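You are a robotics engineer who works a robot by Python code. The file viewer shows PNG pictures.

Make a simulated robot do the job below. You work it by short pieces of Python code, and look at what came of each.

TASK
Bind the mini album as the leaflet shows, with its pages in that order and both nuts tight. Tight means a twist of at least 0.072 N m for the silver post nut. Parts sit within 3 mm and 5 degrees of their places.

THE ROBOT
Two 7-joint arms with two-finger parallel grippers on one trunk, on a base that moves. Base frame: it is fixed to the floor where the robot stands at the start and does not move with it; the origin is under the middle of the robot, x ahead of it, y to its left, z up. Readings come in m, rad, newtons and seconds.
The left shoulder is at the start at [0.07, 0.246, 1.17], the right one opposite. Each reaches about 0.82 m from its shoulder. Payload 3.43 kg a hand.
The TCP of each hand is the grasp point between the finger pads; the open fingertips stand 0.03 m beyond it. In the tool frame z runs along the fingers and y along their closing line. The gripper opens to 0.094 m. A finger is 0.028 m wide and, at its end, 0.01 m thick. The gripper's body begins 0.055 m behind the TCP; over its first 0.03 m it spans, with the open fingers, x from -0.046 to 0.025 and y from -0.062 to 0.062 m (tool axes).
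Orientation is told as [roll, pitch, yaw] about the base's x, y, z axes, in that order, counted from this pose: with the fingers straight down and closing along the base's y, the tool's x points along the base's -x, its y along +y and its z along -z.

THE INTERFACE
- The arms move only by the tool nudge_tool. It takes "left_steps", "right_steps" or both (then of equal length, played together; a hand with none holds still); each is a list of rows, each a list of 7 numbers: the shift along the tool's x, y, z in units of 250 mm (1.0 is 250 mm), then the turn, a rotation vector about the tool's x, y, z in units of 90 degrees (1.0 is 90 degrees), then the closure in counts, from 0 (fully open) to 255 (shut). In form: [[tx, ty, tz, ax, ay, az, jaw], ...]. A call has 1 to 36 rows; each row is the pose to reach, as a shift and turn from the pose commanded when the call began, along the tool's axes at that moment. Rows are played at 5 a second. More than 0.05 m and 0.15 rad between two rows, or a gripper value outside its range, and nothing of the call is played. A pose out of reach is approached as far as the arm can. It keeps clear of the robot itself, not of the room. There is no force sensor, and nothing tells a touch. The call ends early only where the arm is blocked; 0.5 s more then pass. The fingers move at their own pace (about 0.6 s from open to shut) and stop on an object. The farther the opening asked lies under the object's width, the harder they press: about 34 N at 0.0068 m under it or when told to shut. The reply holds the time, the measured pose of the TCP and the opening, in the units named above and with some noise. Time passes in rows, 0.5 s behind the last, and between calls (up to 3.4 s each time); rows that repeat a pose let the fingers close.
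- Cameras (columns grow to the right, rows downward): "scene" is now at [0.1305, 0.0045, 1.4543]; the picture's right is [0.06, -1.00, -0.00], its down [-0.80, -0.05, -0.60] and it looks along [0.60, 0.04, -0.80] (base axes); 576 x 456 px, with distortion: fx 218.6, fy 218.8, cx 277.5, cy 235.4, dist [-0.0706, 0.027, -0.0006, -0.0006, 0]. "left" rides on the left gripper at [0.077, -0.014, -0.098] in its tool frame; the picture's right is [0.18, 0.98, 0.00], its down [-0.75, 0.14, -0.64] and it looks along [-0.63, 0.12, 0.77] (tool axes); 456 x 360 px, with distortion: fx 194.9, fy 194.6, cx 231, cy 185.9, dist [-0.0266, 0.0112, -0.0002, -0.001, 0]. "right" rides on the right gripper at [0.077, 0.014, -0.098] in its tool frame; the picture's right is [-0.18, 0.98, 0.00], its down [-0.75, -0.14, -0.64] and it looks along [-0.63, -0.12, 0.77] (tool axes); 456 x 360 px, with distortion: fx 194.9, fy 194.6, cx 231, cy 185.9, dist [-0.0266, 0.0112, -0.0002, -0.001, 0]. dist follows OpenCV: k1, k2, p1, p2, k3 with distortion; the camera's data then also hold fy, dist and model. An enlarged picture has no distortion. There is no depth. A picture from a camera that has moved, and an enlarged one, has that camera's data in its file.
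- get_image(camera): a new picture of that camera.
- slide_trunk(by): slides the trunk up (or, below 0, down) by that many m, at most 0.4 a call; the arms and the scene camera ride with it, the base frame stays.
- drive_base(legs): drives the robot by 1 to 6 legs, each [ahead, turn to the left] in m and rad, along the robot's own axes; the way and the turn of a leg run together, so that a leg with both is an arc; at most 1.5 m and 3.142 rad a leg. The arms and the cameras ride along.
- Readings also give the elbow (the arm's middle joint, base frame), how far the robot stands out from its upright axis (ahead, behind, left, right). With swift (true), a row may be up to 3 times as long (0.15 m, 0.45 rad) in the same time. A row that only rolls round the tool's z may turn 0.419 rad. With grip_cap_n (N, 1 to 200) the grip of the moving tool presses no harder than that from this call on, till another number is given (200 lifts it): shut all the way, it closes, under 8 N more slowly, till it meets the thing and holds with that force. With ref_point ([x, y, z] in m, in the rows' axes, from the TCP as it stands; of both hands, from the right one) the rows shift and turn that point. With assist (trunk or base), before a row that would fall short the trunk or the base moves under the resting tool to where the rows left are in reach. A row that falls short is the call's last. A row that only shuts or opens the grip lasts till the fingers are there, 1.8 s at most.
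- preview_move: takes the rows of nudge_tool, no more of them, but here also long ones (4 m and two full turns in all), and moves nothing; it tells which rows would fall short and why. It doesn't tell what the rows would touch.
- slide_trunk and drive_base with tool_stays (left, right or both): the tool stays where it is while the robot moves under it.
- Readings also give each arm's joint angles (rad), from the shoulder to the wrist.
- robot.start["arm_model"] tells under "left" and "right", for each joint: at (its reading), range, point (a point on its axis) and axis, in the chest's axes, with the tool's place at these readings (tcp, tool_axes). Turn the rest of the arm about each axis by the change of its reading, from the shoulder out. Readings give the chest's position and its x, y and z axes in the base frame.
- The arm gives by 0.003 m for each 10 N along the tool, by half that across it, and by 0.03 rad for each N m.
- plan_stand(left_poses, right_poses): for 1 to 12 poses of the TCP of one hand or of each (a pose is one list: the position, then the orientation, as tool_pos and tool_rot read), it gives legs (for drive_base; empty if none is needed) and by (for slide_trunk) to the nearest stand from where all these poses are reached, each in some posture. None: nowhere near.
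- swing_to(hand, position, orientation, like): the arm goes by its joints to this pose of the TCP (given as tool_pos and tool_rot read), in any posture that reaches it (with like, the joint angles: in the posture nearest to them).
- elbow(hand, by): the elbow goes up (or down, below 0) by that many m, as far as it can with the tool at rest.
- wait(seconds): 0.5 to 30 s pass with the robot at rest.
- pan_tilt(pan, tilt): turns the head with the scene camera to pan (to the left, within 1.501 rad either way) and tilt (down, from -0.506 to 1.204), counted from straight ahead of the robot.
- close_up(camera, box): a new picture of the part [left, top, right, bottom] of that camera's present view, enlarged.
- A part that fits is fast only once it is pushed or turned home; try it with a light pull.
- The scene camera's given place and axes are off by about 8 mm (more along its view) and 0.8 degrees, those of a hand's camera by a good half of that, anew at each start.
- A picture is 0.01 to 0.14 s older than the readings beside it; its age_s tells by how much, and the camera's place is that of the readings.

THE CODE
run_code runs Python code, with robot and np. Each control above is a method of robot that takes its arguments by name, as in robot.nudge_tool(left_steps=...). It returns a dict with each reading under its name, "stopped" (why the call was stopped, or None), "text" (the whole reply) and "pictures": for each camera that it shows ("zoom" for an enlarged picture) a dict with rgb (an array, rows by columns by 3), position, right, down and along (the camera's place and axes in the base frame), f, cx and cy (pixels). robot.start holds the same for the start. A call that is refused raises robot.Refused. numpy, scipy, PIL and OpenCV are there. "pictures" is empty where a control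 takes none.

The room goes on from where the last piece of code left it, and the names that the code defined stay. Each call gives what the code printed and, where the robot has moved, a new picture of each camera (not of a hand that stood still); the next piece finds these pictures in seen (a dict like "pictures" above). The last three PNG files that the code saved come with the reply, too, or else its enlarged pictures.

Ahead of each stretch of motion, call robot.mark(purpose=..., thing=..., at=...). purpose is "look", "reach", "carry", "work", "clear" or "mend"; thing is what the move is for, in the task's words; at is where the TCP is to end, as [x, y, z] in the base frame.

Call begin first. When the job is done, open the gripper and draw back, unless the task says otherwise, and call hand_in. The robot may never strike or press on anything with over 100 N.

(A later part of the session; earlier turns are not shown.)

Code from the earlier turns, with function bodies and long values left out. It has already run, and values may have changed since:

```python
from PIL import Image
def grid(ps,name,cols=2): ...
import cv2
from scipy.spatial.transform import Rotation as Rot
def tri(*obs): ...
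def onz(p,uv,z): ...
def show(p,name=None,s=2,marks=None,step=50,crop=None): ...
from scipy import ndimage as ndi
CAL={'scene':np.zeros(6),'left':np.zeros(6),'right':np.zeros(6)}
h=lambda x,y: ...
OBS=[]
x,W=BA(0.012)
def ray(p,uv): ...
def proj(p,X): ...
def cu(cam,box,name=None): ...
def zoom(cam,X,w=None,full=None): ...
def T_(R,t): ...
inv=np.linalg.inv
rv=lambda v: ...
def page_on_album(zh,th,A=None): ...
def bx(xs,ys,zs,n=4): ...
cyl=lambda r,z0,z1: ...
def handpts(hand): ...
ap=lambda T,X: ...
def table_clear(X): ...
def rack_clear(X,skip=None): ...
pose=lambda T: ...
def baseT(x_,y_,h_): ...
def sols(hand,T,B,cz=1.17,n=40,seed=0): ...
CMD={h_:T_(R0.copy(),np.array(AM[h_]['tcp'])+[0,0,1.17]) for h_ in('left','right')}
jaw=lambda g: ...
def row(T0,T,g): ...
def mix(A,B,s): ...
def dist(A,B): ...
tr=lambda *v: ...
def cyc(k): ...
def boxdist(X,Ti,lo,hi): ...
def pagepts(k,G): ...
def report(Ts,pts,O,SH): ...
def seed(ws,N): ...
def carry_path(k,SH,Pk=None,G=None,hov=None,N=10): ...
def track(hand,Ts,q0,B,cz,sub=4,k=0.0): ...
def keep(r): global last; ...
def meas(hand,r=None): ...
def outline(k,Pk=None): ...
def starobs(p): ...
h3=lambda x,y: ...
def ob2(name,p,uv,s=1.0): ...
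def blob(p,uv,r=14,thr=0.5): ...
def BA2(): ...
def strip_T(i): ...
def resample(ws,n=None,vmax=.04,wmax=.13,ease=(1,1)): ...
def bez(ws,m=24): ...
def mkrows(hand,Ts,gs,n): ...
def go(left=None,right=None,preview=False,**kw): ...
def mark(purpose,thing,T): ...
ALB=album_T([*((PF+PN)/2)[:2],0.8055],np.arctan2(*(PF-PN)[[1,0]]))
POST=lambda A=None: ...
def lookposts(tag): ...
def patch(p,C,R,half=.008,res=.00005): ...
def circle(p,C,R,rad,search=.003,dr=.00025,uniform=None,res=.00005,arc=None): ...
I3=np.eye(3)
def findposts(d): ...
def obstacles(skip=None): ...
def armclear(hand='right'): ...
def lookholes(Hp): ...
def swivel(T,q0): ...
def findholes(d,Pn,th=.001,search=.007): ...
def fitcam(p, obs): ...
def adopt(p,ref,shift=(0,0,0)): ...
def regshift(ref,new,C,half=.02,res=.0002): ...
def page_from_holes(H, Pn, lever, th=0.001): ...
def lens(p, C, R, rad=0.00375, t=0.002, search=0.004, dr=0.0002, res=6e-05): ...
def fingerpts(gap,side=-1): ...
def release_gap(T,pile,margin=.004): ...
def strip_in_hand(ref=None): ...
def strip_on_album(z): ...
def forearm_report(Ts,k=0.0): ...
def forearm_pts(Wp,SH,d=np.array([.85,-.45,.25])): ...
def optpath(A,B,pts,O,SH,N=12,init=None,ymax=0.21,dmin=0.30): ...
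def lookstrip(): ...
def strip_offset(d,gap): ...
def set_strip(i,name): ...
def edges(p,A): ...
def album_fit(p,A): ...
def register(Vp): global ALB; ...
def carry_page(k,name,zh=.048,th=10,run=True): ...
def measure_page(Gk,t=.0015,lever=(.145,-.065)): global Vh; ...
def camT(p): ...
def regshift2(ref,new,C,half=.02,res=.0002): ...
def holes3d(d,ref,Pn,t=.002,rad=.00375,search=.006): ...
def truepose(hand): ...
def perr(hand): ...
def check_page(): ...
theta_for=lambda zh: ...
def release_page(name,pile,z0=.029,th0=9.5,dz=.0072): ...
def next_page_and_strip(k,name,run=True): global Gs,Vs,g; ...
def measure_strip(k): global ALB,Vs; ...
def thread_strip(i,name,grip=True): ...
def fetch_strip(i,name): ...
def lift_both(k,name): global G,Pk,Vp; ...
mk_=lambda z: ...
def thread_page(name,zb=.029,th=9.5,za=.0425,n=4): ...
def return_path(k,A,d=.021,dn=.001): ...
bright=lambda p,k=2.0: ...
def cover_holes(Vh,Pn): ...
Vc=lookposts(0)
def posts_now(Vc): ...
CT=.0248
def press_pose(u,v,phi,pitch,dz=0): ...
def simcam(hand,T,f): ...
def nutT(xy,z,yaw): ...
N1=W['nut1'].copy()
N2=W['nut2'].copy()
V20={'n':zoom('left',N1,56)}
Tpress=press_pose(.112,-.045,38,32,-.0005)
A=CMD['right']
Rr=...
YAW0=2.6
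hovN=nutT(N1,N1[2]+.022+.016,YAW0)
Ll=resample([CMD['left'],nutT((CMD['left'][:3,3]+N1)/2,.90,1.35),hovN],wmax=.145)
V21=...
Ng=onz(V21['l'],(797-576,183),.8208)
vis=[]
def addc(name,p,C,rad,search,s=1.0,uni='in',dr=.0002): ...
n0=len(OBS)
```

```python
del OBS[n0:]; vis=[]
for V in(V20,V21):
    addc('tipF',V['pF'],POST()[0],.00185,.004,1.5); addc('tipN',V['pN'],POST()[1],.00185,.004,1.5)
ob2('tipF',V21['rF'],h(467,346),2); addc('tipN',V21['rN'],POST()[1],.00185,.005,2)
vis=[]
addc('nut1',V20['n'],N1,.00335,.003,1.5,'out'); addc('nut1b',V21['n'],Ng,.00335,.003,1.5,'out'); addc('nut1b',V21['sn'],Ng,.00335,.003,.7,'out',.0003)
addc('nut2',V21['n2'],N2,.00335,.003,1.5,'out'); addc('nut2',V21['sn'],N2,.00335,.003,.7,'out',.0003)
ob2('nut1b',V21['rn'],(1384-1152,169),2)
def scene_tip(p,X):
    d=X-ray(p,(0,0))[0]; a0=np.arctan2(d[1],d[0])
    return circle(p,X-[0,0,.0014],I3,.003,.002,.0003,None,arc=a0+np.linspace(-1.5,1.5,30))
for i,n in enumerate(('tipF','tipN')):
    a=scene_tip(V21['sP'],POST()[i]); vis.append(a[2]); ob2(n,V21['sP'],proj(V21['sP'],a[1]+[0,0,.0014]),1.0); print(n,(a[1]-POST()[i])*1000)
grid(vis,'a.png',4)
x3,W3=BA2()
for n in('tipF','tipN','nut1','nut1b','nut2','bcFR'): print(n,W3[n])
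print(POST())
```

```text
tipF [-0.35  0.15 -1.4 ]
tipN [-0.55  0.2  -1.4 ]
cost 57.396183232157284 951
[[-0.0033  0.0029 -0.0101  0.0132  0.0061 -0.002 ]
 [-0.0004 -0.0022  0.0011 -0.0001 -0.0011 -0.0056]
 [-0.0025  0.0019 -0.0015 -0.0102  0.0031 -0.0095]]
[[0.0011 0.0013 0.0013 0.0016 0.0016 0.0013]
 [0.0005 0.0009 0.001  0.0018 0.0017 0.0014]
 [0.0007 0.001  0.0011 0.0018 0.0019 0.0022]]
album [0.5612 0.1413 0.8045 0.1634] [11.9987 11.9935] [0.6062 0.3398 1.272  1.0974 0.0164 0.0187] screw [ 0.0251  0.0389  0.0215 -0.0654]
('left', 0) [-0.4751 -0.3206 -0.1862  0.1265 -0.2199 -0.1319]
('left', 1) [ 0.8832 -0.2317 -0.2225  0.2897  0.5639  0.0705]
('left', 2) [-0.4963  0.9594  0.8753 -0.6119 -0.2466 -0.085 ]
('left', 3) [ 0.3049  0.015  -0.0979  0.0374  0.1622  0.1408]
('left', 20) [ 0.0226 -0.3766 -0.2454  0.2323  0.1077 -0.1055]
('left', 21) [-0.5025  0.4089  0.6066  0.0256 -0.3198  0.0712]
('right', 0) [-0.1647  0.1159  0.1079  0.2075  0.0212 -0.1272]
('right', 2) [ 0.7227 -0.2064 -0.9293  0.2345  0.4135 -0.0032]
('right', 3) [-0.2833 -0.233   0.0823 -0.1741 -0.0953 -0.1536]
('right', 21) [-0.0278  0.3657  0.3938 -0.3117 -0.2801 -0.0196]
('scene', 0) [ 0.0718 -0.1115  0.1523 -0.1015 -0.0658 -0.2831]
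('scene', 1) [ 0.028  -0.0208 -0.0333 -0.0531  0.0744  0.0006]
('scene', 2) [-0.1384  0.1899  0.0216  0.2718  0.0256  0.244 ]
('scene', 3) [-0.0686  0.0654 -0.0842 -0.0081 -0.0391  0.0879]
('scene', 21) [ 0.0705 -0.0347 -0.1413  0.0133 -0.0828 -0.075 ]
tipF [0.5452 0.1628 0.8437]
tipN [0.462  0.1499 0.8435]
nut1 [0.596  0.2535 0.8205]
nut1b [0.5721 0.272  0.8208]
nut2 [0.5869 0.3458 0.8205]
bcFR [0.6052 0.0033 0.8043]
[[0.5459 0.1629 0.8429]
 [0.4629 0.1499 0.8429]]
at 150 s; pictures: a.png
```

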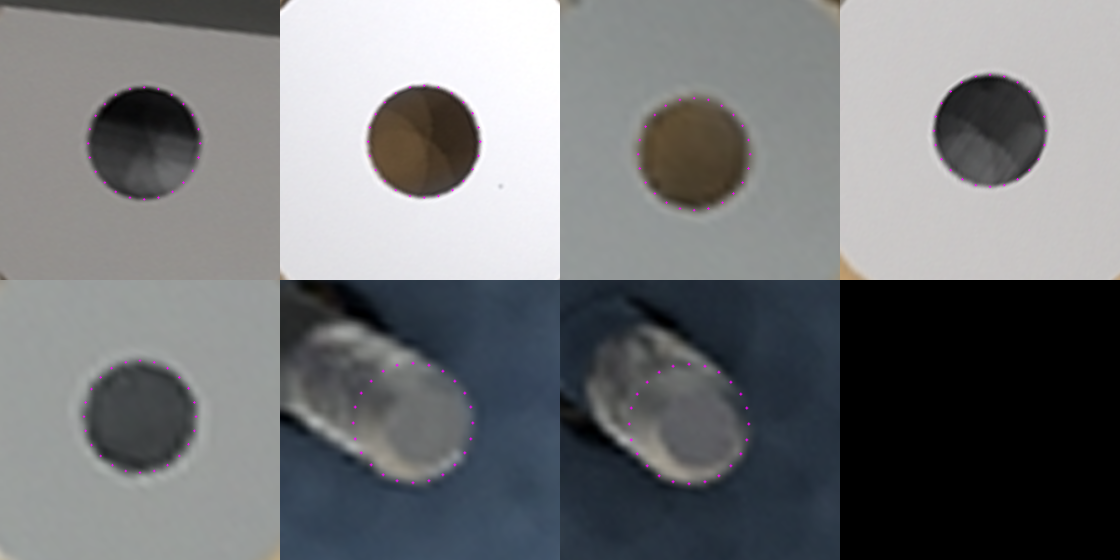

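```python
for i,c in enumerate(('scene','left','right')): CAL[c]=x3[6*i:6*i+6].copy()
ds=CAL['scene'].copy()
TIP=np.array([W3['tipF'],W3['tipN']]); TIP[:,2]=.8436
N1=W3['nut1b'].copy(); N2=W3['nut2'].copy(); N1[2]=N2[2]=.8206
print('rail',onz(V21['sn'],(960-576,317),.8196))
YAW0=3.15
gn=nutT(N1,N1[2]+.022,YAW0); A=CMD['left']; ov=tr(0,0,.015)@gn
Ll=resample([A,tr(0,0,.003)@mix(A,ov,.5),ov],n=6)+resample([ov,gn],n=4)
mark('mend','first post nut',gn)
go(left=(Ll,.033)); perr('left')
def nut_in_tool(zt=.022,show_=True):
    T=truepose('left'); C=ap(T,[0,0,zt])[0]; p=zoom('left',C,72)
    a=circle(p,C,I3,.00335,.004,.0002,'out'); b=circle(p,a[1],I3,.0112,.0015,.0002,'in')
    print('bore in tool mm',(ap(inv(T),a[1])[0]*1000).round(2),'world',a[1]); return a[1],p,[a[2],b[2]]
X,p,vis=nut_in_tool(truepose('left')[2,3]-N1[2]); grid([p['rgb']]+vis,'a.png',3)
```

```text
rail [0.5465 0.2652 0.8196]
left at [0.5725 0.2727 0.8417] err mm [ 0.4  0.7 -0.9] mrad [-2.  1. -2.] gap 0.033 q [ 2.06 -0.19 -0.19  1.94  1.21 -0.33  2.2 ]
rows 10 t 152.6 stopped None chest [0.1578, -0.0008, 1.2426]
left by camera data: err mm [-0.9 -0.2  0.8] mrad [-3.1  2.1  0. ]
bore in tool mm [-0.96  0.89 22.8 ] world [0.5702 0.2708 0.8206]
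at 153 s; pictures: scene, left, a.png
```

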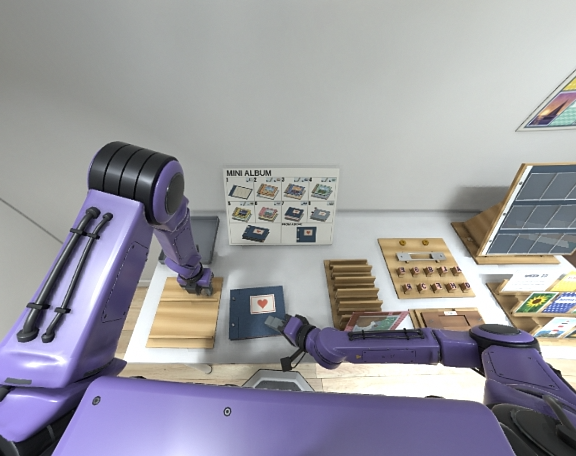

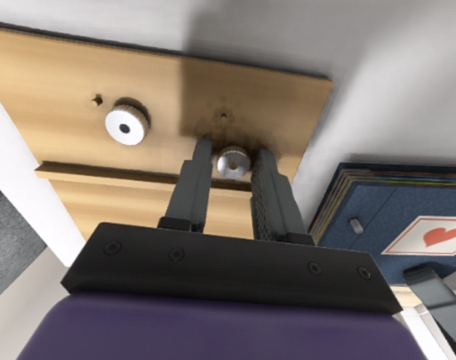

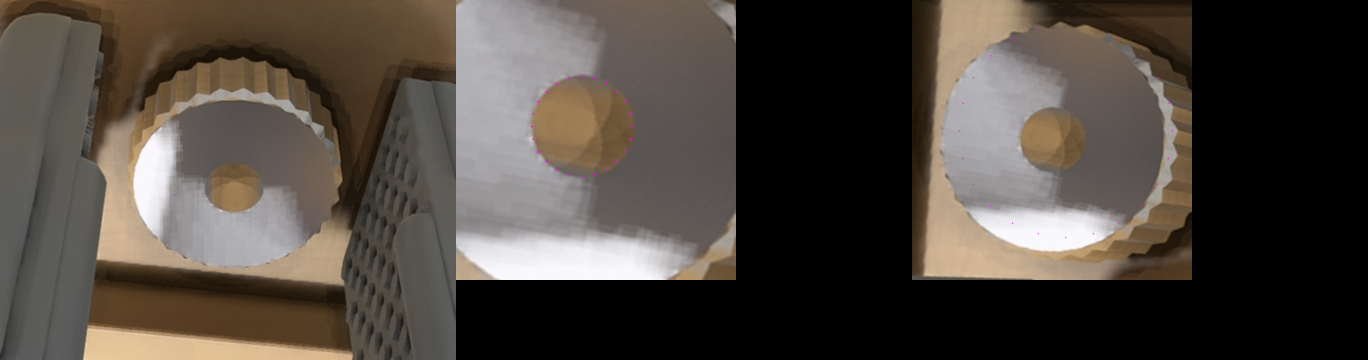

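```python
mark('reach','first post nut',gn)
go(left=([CMD['left']]*2,0),grip_cap_n=8)
assert .020<last['left_finger_gap']<.026
YAWP=3.3
hv=nutT(TIP[0],TIP[0][2]+.012+.022+.006,YAWP); A=CMD['left']; up=A.copy(); up[2,3]=.90
Ll=resample(bez([A,up,up,tr(0,0,.02)@hv,hv]),n=12)
print('nut bottom',[round(float(T[2,3]-.034),3) for T in Ll],[round(float(T[1,3]),3) for T in Ll])
mark('carry','first post nut',tr(0,0,-.008)@hv)
go(left=(Ll+[hv],0)); perr('left')
def looknut(i):
    T=truepose('left'); C=ap(T,[0,0,.022])[0]
    return {'n':zoom('left',C,72),'o':zoom('left',TIP[1-i],56),'r':zoom('right',TIP[i]+[0,0,.003],56),'ro':zoom('right',TIP[1-i],56),'s':zoom('scene',TIP[i],40),'l':cu('left',[0,0,456,360])}
Vn=looknut(0); T=truepose('left')
grid([show(Vn[k],s=1,marks=proj(Vn[k],np.vstack([TIP,ap(T,[[0,0,.022],[0,0,.034]])]))) for k in Vn],'a.png',3)
```

```text
left at [0.5727 0.2726 0.8415] err mm [ 0.6  0.6 -1.1] mrad [-2.  1. -2.] gap 0.0237 q [ 2.06 -0.19 -0.19  1.94  1.21 -0.33  2.2 ]
rows 2 t 153.9 stopped None chest [0.1578, -0.0009, 1.2426]
nut bottom [0.812, 0.821, 0.834, 0.85, 0.859, 0.863, 0.864, 0.863, 0.86, 0.857, 0.852, 0.85] [0.272, 0.272, 0.271, 0.265, 0.25, 0.232, 0.214, 0.197, 0.181, 0.169, 0.164, 0.163]
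left at [0.5444 0.162  0.8827] err mm [-0.8 -0.8 -0.9] mrad [ 3. -1. -1.] gap 0.0236 q [ 2.27 -0.33  0.11  2.08  0.75 -0.23  3.  ]
rows 13 t 157.4 stopped None chest [0.1577, -0.0014, 1.2438]
left by camera data: err mm [-0.9 -1.6 -0.1] mrad [ 3.2  1.4 -0.9]
at 157 s; pictures: scene, left, a.png
```

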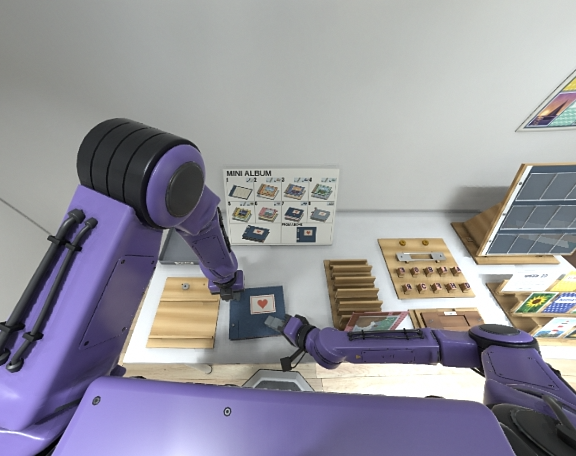

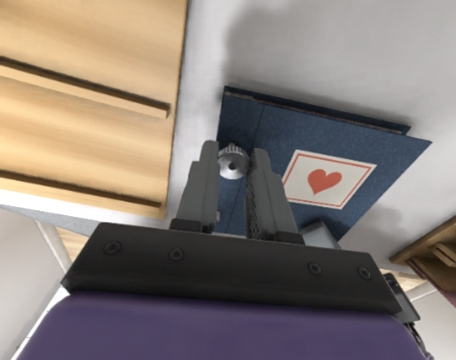

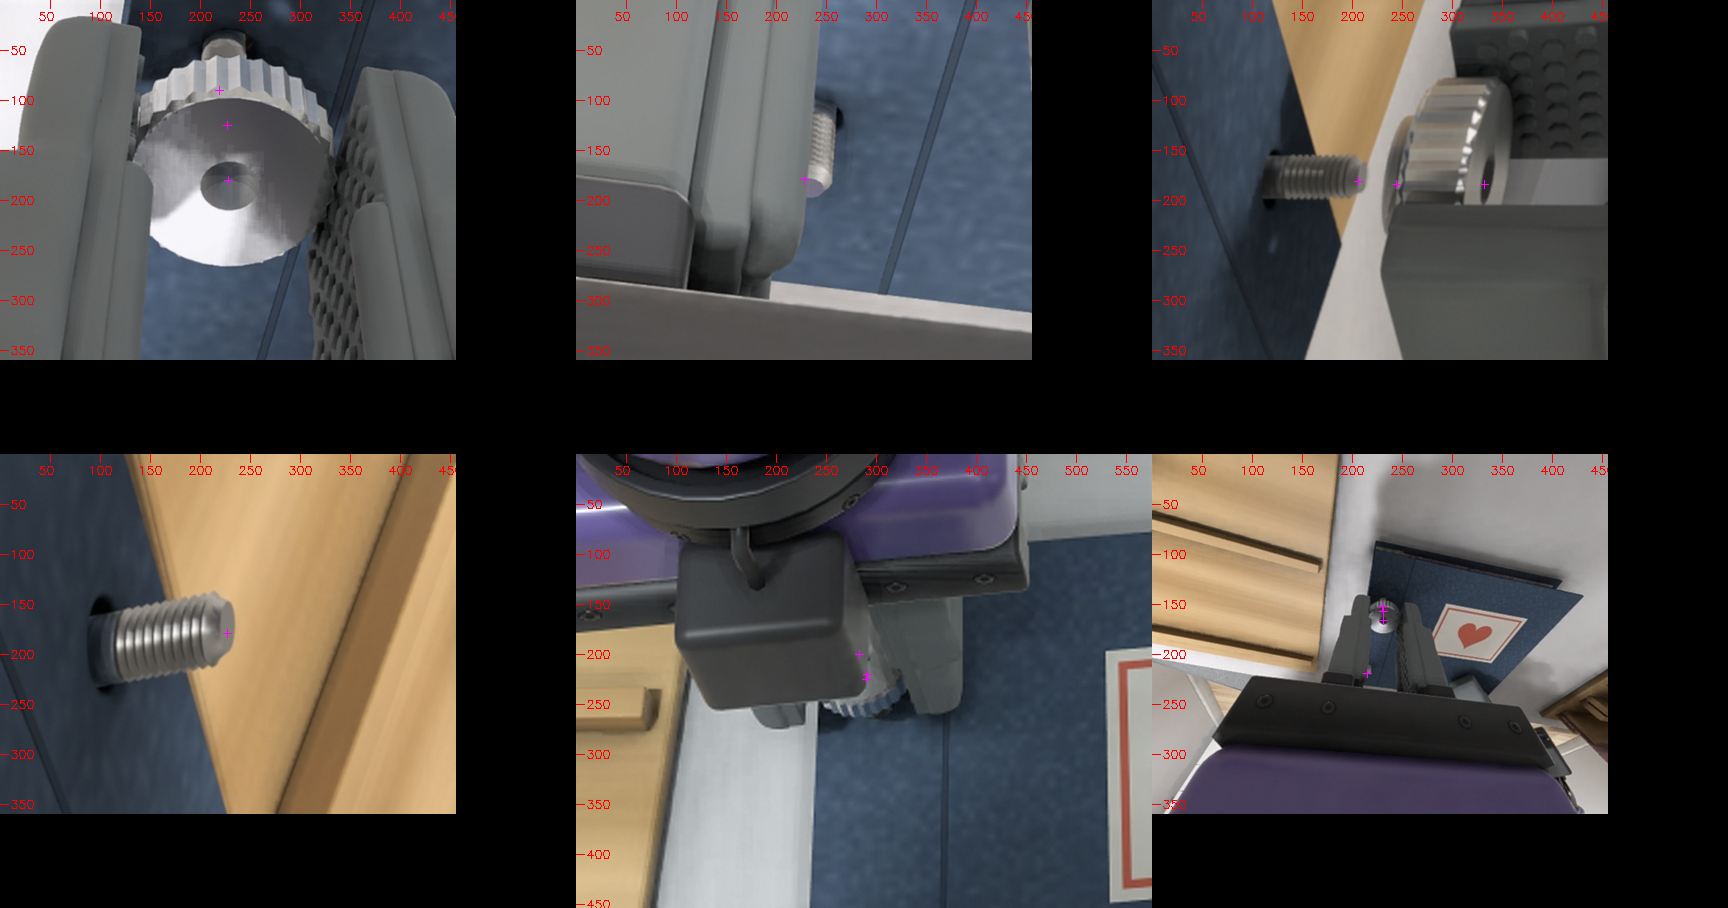

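```python
def ring(C,r,n=48): a=np.linspace(0,2*np.pi,n,endpoint=False); return np.array(C)+r*np.c_[np.cos(a),np.sin(a),0*a]
def dots(p,Xs,s=3,cols=((255,0,255),(0,255,0),(255,255,0),(0,255,255),(255,80,0)),k=1.0,crop=None):
    im=show(bright(p,k),s=s,crop=crop); x0,y0=(crop[:2] if crop else (0,0))
    for X,c in zip(Xs,cols):
        for u,v in np.atleast_2d(proj(p,X)): cv2.circle(im,(int(round((u-x0+.5)*s-.5)),int(round((v-y0+.5)*s-.5))),1,c,-1)
    return im
a=circle(Vn['n'],ap(T,[0,0,.022])[0],I3,.00335,.003,.0002,'out')
Xn,e=tri((Vn['n'],a[0]),(Vn['r'],(1489-1152,181))); print(Xn,e,'in tool',ap(inv(T),Xn)*1000,'vs tip',(Xn-TIP[0])*1000)
Xs=[ring(Xn,.00335,24),ring(Xn,.0112),ring(Xn-[0,0,.012],.009),np.vstack([ring(TIP[0],.00185,16),ring(TIP[0]-[0,0,.0016],.003,24),ring(TIP[0]-[0,0,.0112],.003,24)])]
Image.fromarray(dots(Vn['n'],Xs,crop=(100,0,360,290))).save('a.png'); Image.fromarray(dots(Vn['r'],Xs,crop=(90,60,400,300),s=4)).save('b.png')
```

```text
[0.5438 0.1612 0.8622] [0.0001, 0.0001] in tool [[-0.455   0.0651 21.2727]] vs tip [-1.409  -1.6512 18.6302]
at 157 s; pictures: a.png, b.png
```

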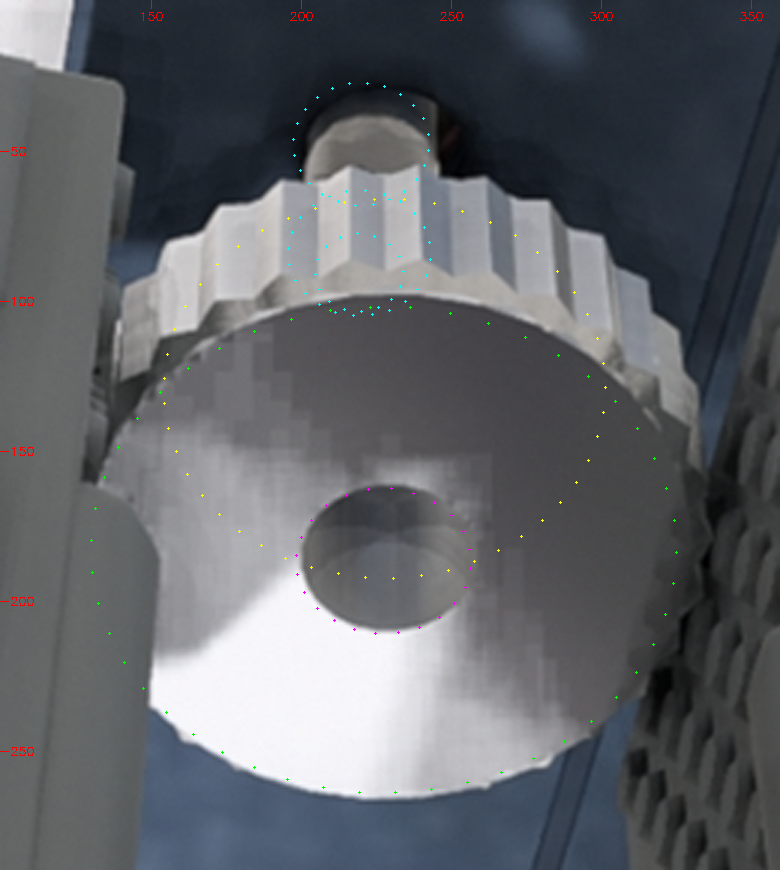

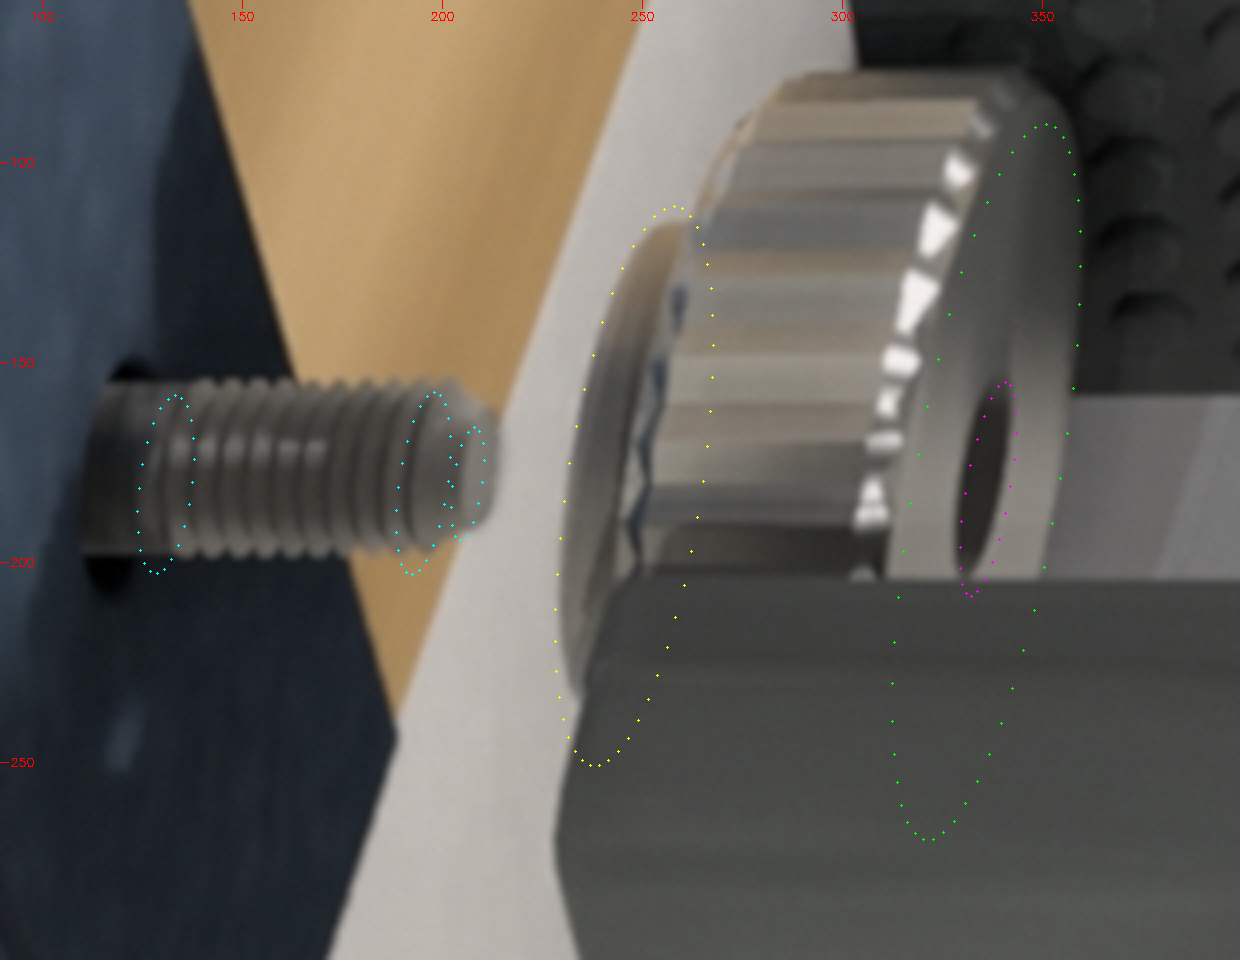

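```python
ringC=TIP[0]-[0,0,.0112]; print(proj(Vn['n'],ringC))
dL=fitcam(Vn['n'],[(Vn['n'],proj(Vn['n'],ringC)+[3.5,10],ringC),(Vn['o'],(234,187),TIP[1])])
dR=fitcam(Vn['r'],[(Vn['r'],(211,177),TIP[0]),(Vn['ro'],(226,169),TIP[1])])
print((dL-CAL['left'])*1000,(dR-CAL['right'])*1000)
Xn,e=tri((dict(Vn['n'],d=dL),(229,185.5)),(dict(Vn['r'],d=dR),(335.7,179))); print('bore top vs tip mm',(Xn-TIP[0])*1000,e,'vs commanded TCP',(Xn-CMD['left'][:3,3])*1000)
# how the rolling rows may be played
for dz in(0,.0001):
    Ts=[tr(0,0,-dz*i)@CMD['left']@T_(rv([0,0,.4*i]),[0,0,0]) for i in range(1,16)]
    try: print(dz,robot.preview_move(left_steps=[row(CMD['left'],T_i,0) for T_i in Ts])['text'])
    except robot.Refused as e: print(dz,'refused',e)
```

```text
[219.9459  47.7411]
[-0.3681 -1.0384 -0.8853  0.5248 -1.1858  1.3506] [ 1.041  -0.3869  1.5974  0.3853 -4.722   1.2078]
bore top vs tip mm [-0.5795 -1.033  17.6517] [0.0, 0.0] vs commanded TCP [ -0.5795  -1.033  -22.3483]
0 left hand would fall short: row 8, 9, 10, 11, 12, 13, 14, 15 (row 8: the arm would meet the robot's body; short by 0.0 m and 3.089 rad; another posture of the arm reaches the last pose; with assist the robot looks for a place from which the rows are in reach)
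0.0001 left hand would fall short: row 8, 9, 10, 11, 12, 13, 14, 15 (row 8: the arm would meet the robot's body; short by 0.0 m and 3.072 rad; another posture of the arm reaches the last pose; with assist the robot looks for a place from which the rows are in reach)
at 157 s; pictures: scene
```

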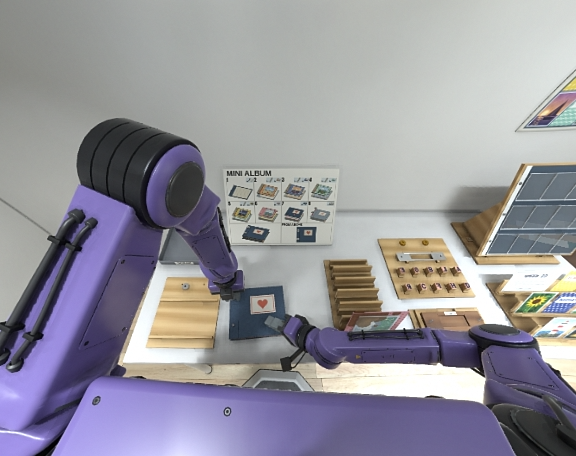

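```python
def rollrows(angs,dzs,gs,dxy=None):
    # rows that roll about the tool's z by angs (rad, clockwise from above) and sink by dzs
    gs=[gs]*len(angs) if np.isscalar(gs) else gs; dxy=np.zeros((len(angs),2)) if dxy is None else dxy
    return [[float(d[0]/.25),float(d[1]/.25),float(z/.25),0.,0.,float(a/(np.pi/2)),jaw(g_)] for a,z,g_,d in zip(angs,dzs,gs,dxy)]
for tot in(5.6,6.0,6.3,6.8):
    a_=np.linspace(0,tot,18)[1:]
    try: print(tot,robot.preview_move(left_steps=rollrows(a_,.008+a_*.0002,0))['text'])
    except robot.Refused as e: print(tot,'refused',e)
```

```text
5.6 every row is in reach
6.0 every row is in reach
6.3 every row is in reach
6.8 every row is in reach
at 157 s; pictures: scene
```

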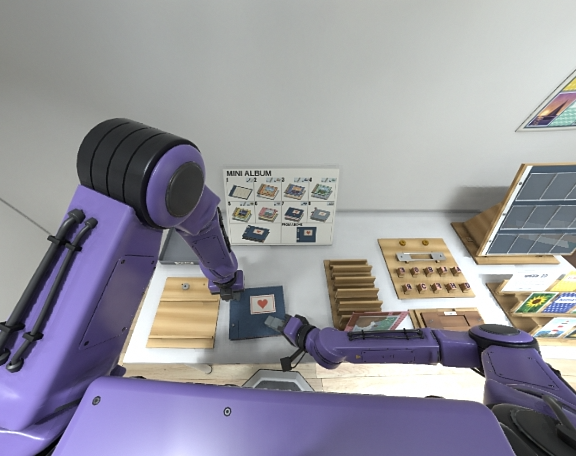

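```python
A=CMD['left']; Ta=tr(.00035,.0006,-.003)@A; Tb=tr(.00035,.0006,-.0078)@A
mark('carry','first post nut',Tb)
go(left=([Ta,mix(Ta,Tb,.4),mix(Ta,Tb,.75),Tb,Tb],0)); perr('left')
def viewnut(i,name='a.png'):
    global Vn
    T=truepose('left'); C=ap(T,[0,0,.022])[0]
    Vn={'n':zoom('left',C,72),'r':zoom('right',TIP[i]+[0,0,-.002],56)}
    Vn['r']['d']=dR
    ims=[dots(Vn['n'],[ring(ap(T,[0,0,.0213])[0],.0032,16)],s=2),dots(Vn['r'],[np.array([TIP[i]+[0,0,z] for z in np.arange(-.0136,.0165,.002)]),ring(TIP[i],.00185,12)],s=2)]
    grid(ims,name,2)
viewnut(0)
```

```text
left at [0.5454 0.1633 0.8772] err mm [-0.2 -0.1  1.4] mrad [ 1. -1. -1.] gap 0.0236 q [ 2.25 -0.32  0.1   2.07  0.75 -0.21  2.98]
rows 5 t 158.5 stopped None chest [0.1576, -0.0016, 1.2438]
left by camera data: err mm [-1.5 -1.5  1.9] mrad [ 2.5 -0.1 -1. ]
at 159 s; pictures: scene, left, a.png
```

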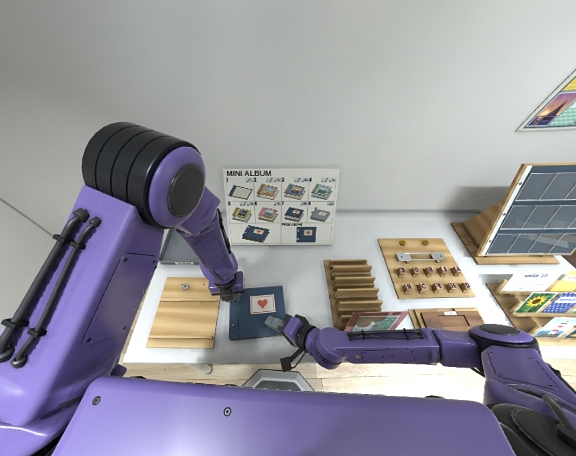

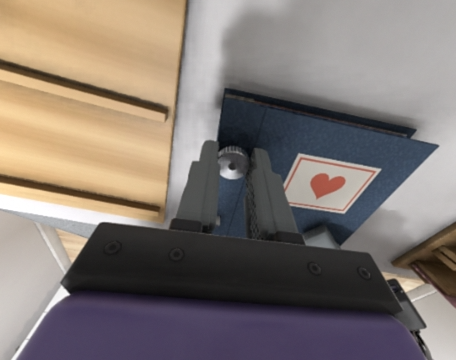

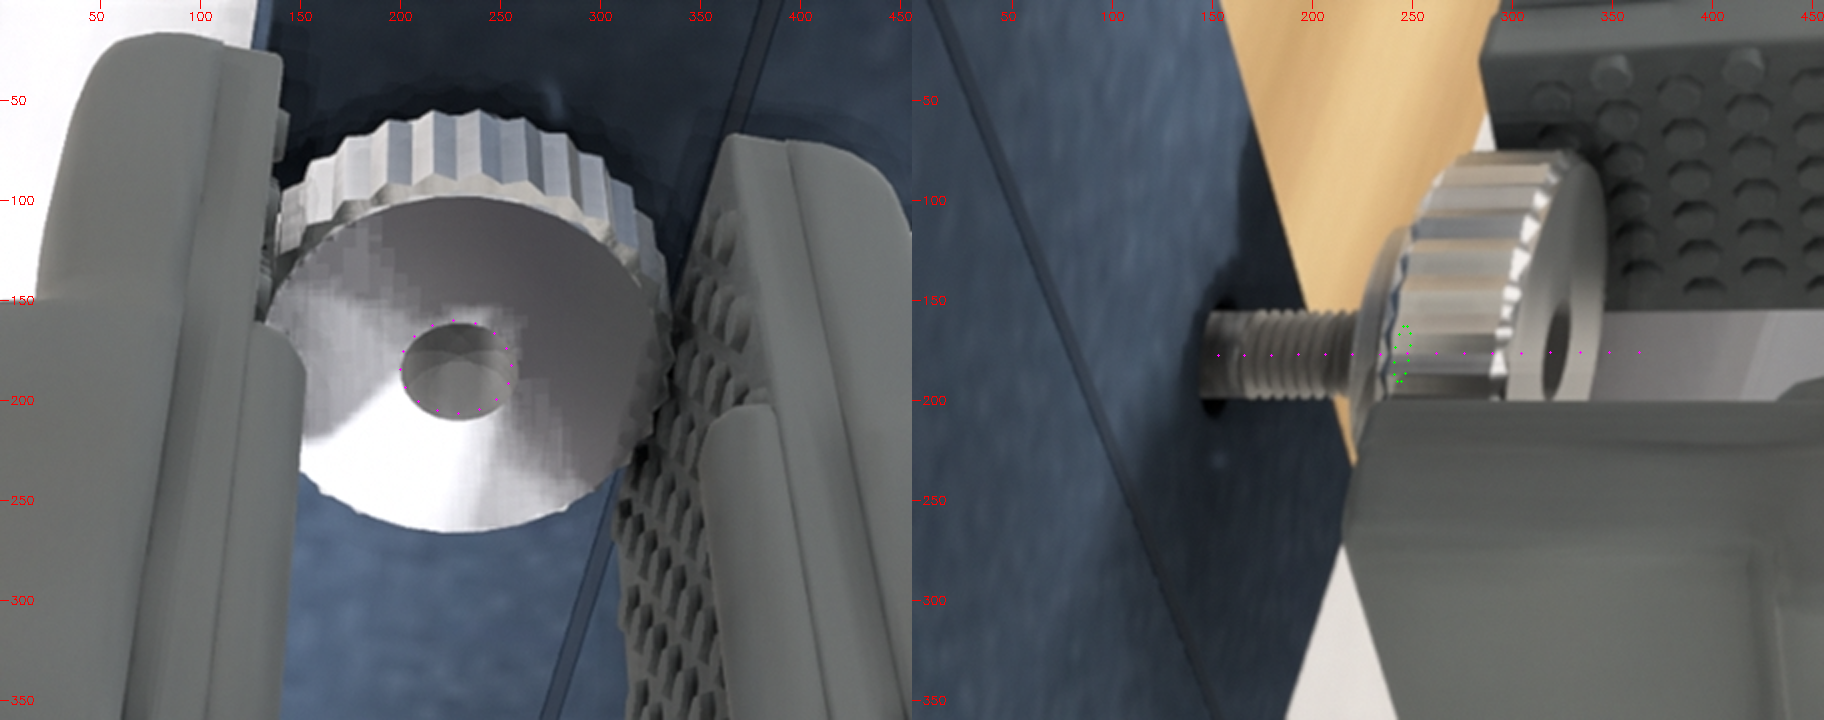

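```python
A=CMD['left']; Tb=tr(0,0,-.0022)@A
mark('work','first post nut',Tb)
go(left=([mix(A,Tb,.5),Tb,Tb],0)); perr('left'); viewnut(0)
```

```text
left at [0.545  0.1639 0.8749] err mm [-0.6  0.5  1.3] mrad [ 1. -1. -1.] gap 0.0236 q [ 2.24 -0.32  0.1   2.06  0.75 -0.21  2.98]
rows 3 t 159.3 stopped None chest [0.1577, -0.0015, 1.2437]
left by camera data: err mm [ 0.  -1.6  1. ] mrad [ 2.4  2.1 -2. ]
at 159 s; pictures: scene, a.png
```

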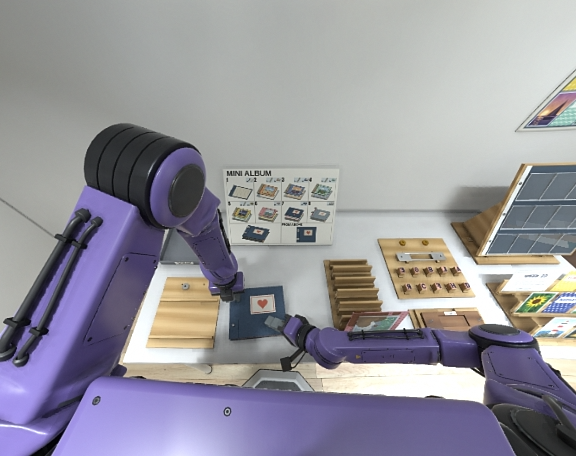

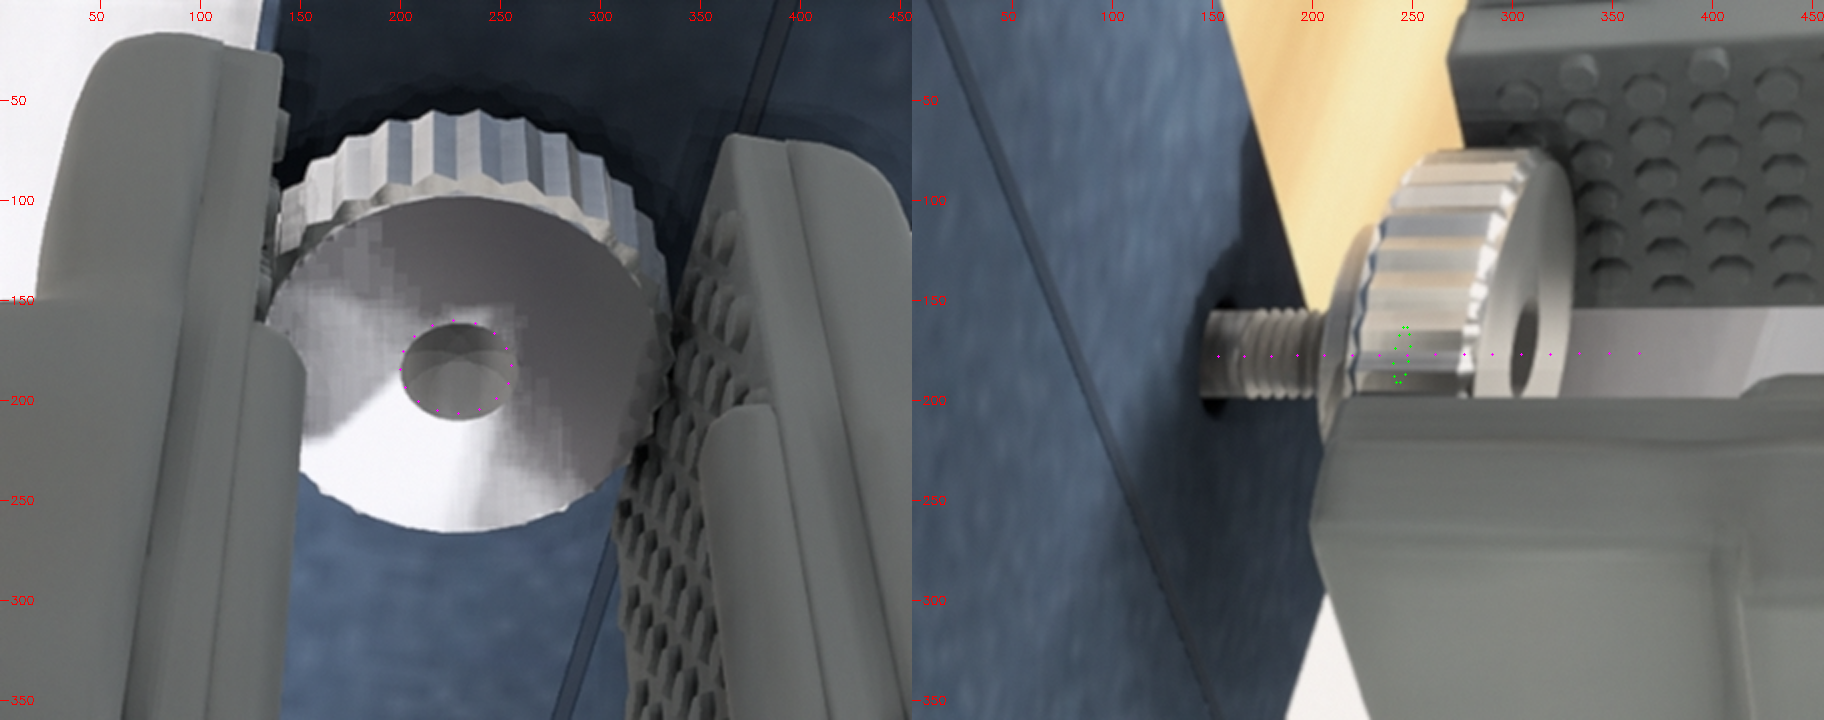

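```python
def nut_height(i,guess):
    # height of the nut's top above the post tip, from the bore in the right camera
    p=dict(zoom('right',TIP[i]+[0,0,.002],56),d=dR); best=None; g_=ndi.gaussian_filter(p['rgb'].astype(np.float32).mean(2),.8)
    for z in np.arange(guess-.005,guess+.005,.00005):
        for dx in np.arange(-.0012,.0013,.0003):
            C=TIP[i]+[dx*.707,-dx*.707,z]; S=lambda r:ndi.map_coordinates(g_,proj(p,ring(C,r,24))[:,::-1].T,order=1)
            sc=np.mean(S(.0042)-S(.0022))
            if best is None or sc>best[0]: best=(sc,z,dx)
    print('nut top over tip %.2f mm (side %.1f, score %.0f); collar over cover %.2f mm'%(best[1]*1000,best[2]*1000,best[0],(best[1]-.012+.0136)*1000)); return best[1]
print(nut_height(0,.0085))
A=CMD['left']; Tb=tr(0,0,-.0045)@A
go(left=([mix(A,Tb,.35),mix(A,Tb,.7),Tb,Tb],0)); perr('left'); viewnut(0); hN_=nut_height(0,.005)
```

```text
nut top over tip 8.60 mm (side -0.3, score 79); collar over cover 10.20 mm
0.008600000000000014
left at [0.546  0.1623 0.8714] err mm [ 0.4 -1.1  2.3] mrad [ 1. -1. -1.] gap 0.0236 q [ 2.22 -0.32  0.1   2.06  0.75 -0.2   2.98]
rows 4 t 160.2 stopped None chest [0.1576, -0.0015, 1.2438]
left by camera data: err mm [-1.  -1.8  1.7] mrad [ 2.2  1.9 -1.1]
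nut top over tip 4.50 mm (side -0.3, score 81); collar over cover 6.10 mm
at 160 s; pictures: scene, left, a.png
```

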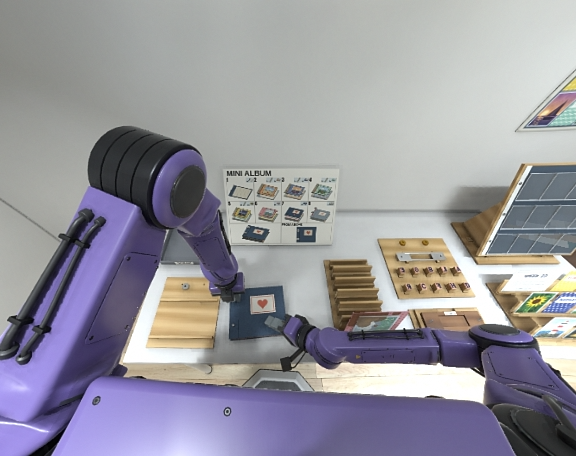

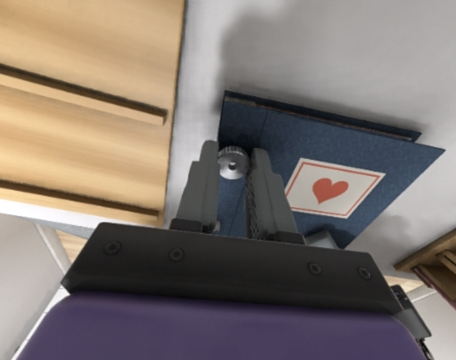

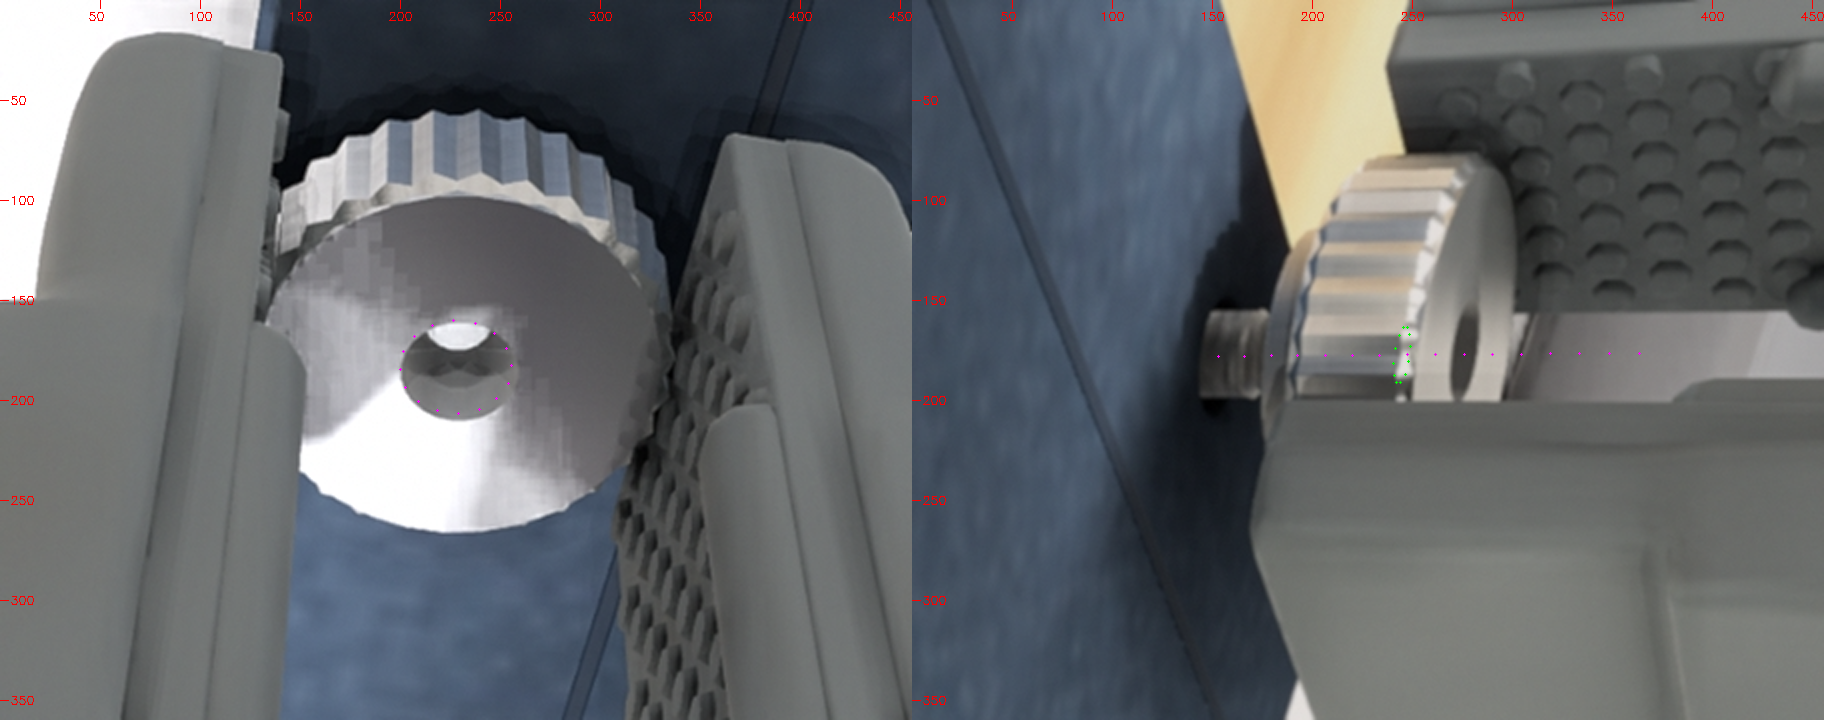

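```python
A=CMD['left']; Tb=tr(0,0,-.0025)@A
go(left=([mix(A,Tb,.5),Tb,Tb],0)); perr('left'); viewnut(0); hN_=nut_height(0,.003)
```

```text
left at [0.5455 0.1633 0.8676] err mm [-0.1 -0.1  1. ] mrad [ 1. -1. -1.] gap 0.0237 q [ 2.22 -0.32  0.1   2.05  0.75 -0.2   2.97]
rows 3 t 160.8 stopped None chest [0.1577, -0.0014, 1.2438]
left by camera data: err mm [-0.1 -1.7  1.2] mrad [ 3.4 -1.2 -0.4]
nut top over tip 2.25 mm (side -0.0, score 85); collar over cover 3.85 mm
at 161 s; pictures: scene, a.png
```

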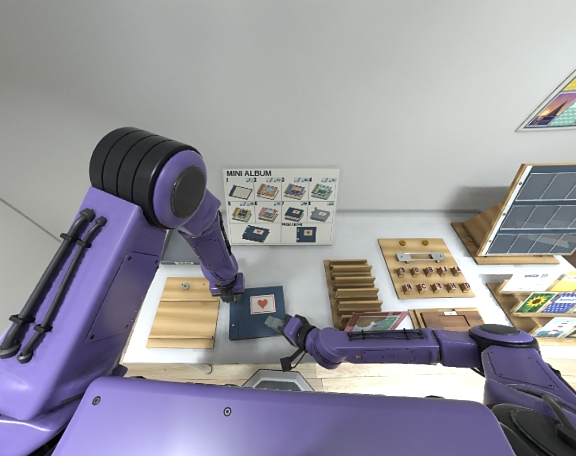

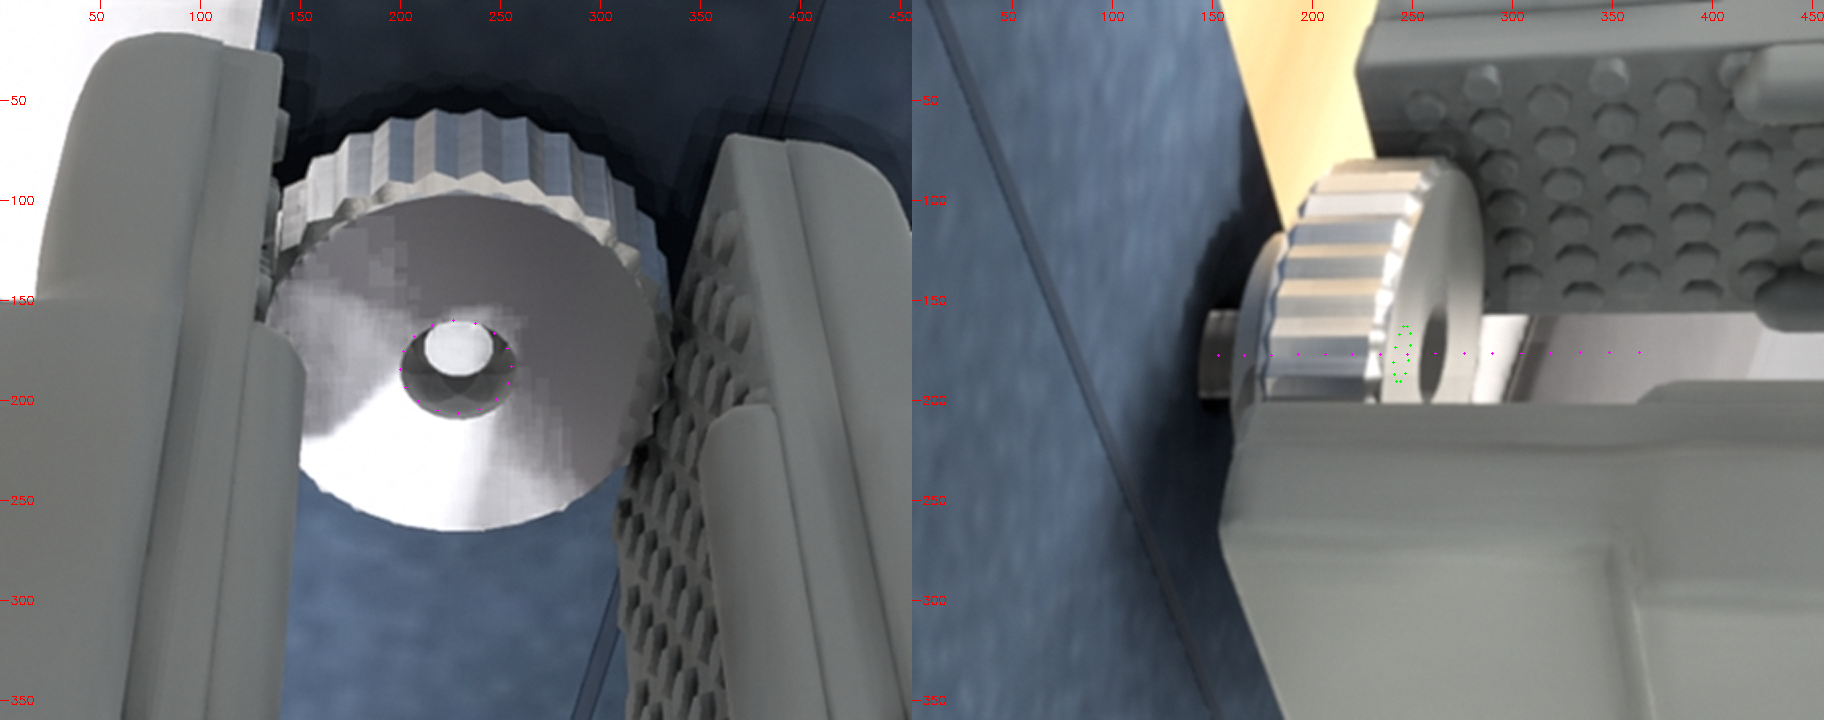

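```python
YAW=YAWP
def roll(angs,dzs,gs,dxy=None,**kw):
    global YAW
    rows=rollrows(angs,dzs,gs,dxy); pv=robot.preview_move(left_steps=rows)['text']
    if 'every row is in reach' not in pv: raise RuntimeError(pv)
    r=keep(robot.nudge_tool(left_steps=rows,**kw)); d=(0,0) if dxy is None else dxy[-1]
    CMD['left']=CMD['left']@T_(rv([0,0,angs[-1]]),[d[0],d[1],dzs[-1]]); YAW-=angs[-1]
    e=Rot.from_matrix(meas('left')[:3,:3]@CMD['left'][:3,:3].T).as_rotvec()
    print('t',r['time_s'],'yaw %.2f'%YAW,'err mm',((meas('left')[:3,3]-CMD['left'][:3,3])*1000).round(1),'mrad',(e*1000).round(0),'gap',r['left_finger_gap'],'q',np.round(r['left_joint angles'],2),'stopped',r['stopped'])
    if r['stopped']: print(r['text']); raise RuntimeError('stopped')
def ramp(tot,vmax=.39):
    n=2
    while True:
        t=np.arange(n)+.5; v=np.minimum(1,np.minimum((t+.4)/2.2,(n-t+.3)/2.2))
        if v.sum()*vmax>=abs(tot): return np.cumsum(v)/v.sum()*tot
        n+=1
a_=ramp(6.0); mark('work','first post nut',tr(0,0,-.002)@CMD['left'])
try: roll(a_,.0007+a_/6.0*.0013,0)
except robot.Refused as e: print('refused',e)
perr('left'); viewnut(0); hN_=nut_height(0,.001)
```

```text
t 164.9 yaw -2.70 err mm [0.2 0.6 2.6] mrad [ 3. -3.  5.] gap 0.0236 q [ 2.02  0.37  0.46  2.05 -1.38 -0.66 -1.1 ] stopped None
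left by camera data: err mm [-0.2 -1.3  2.8] mrad [ 1.3 -5.5  4. ]
nut top over tip 1.20 mm (side -0.3, score 120); collar over cover 2.80 mm
at 165 s; pictures: scene, left, a.png
```

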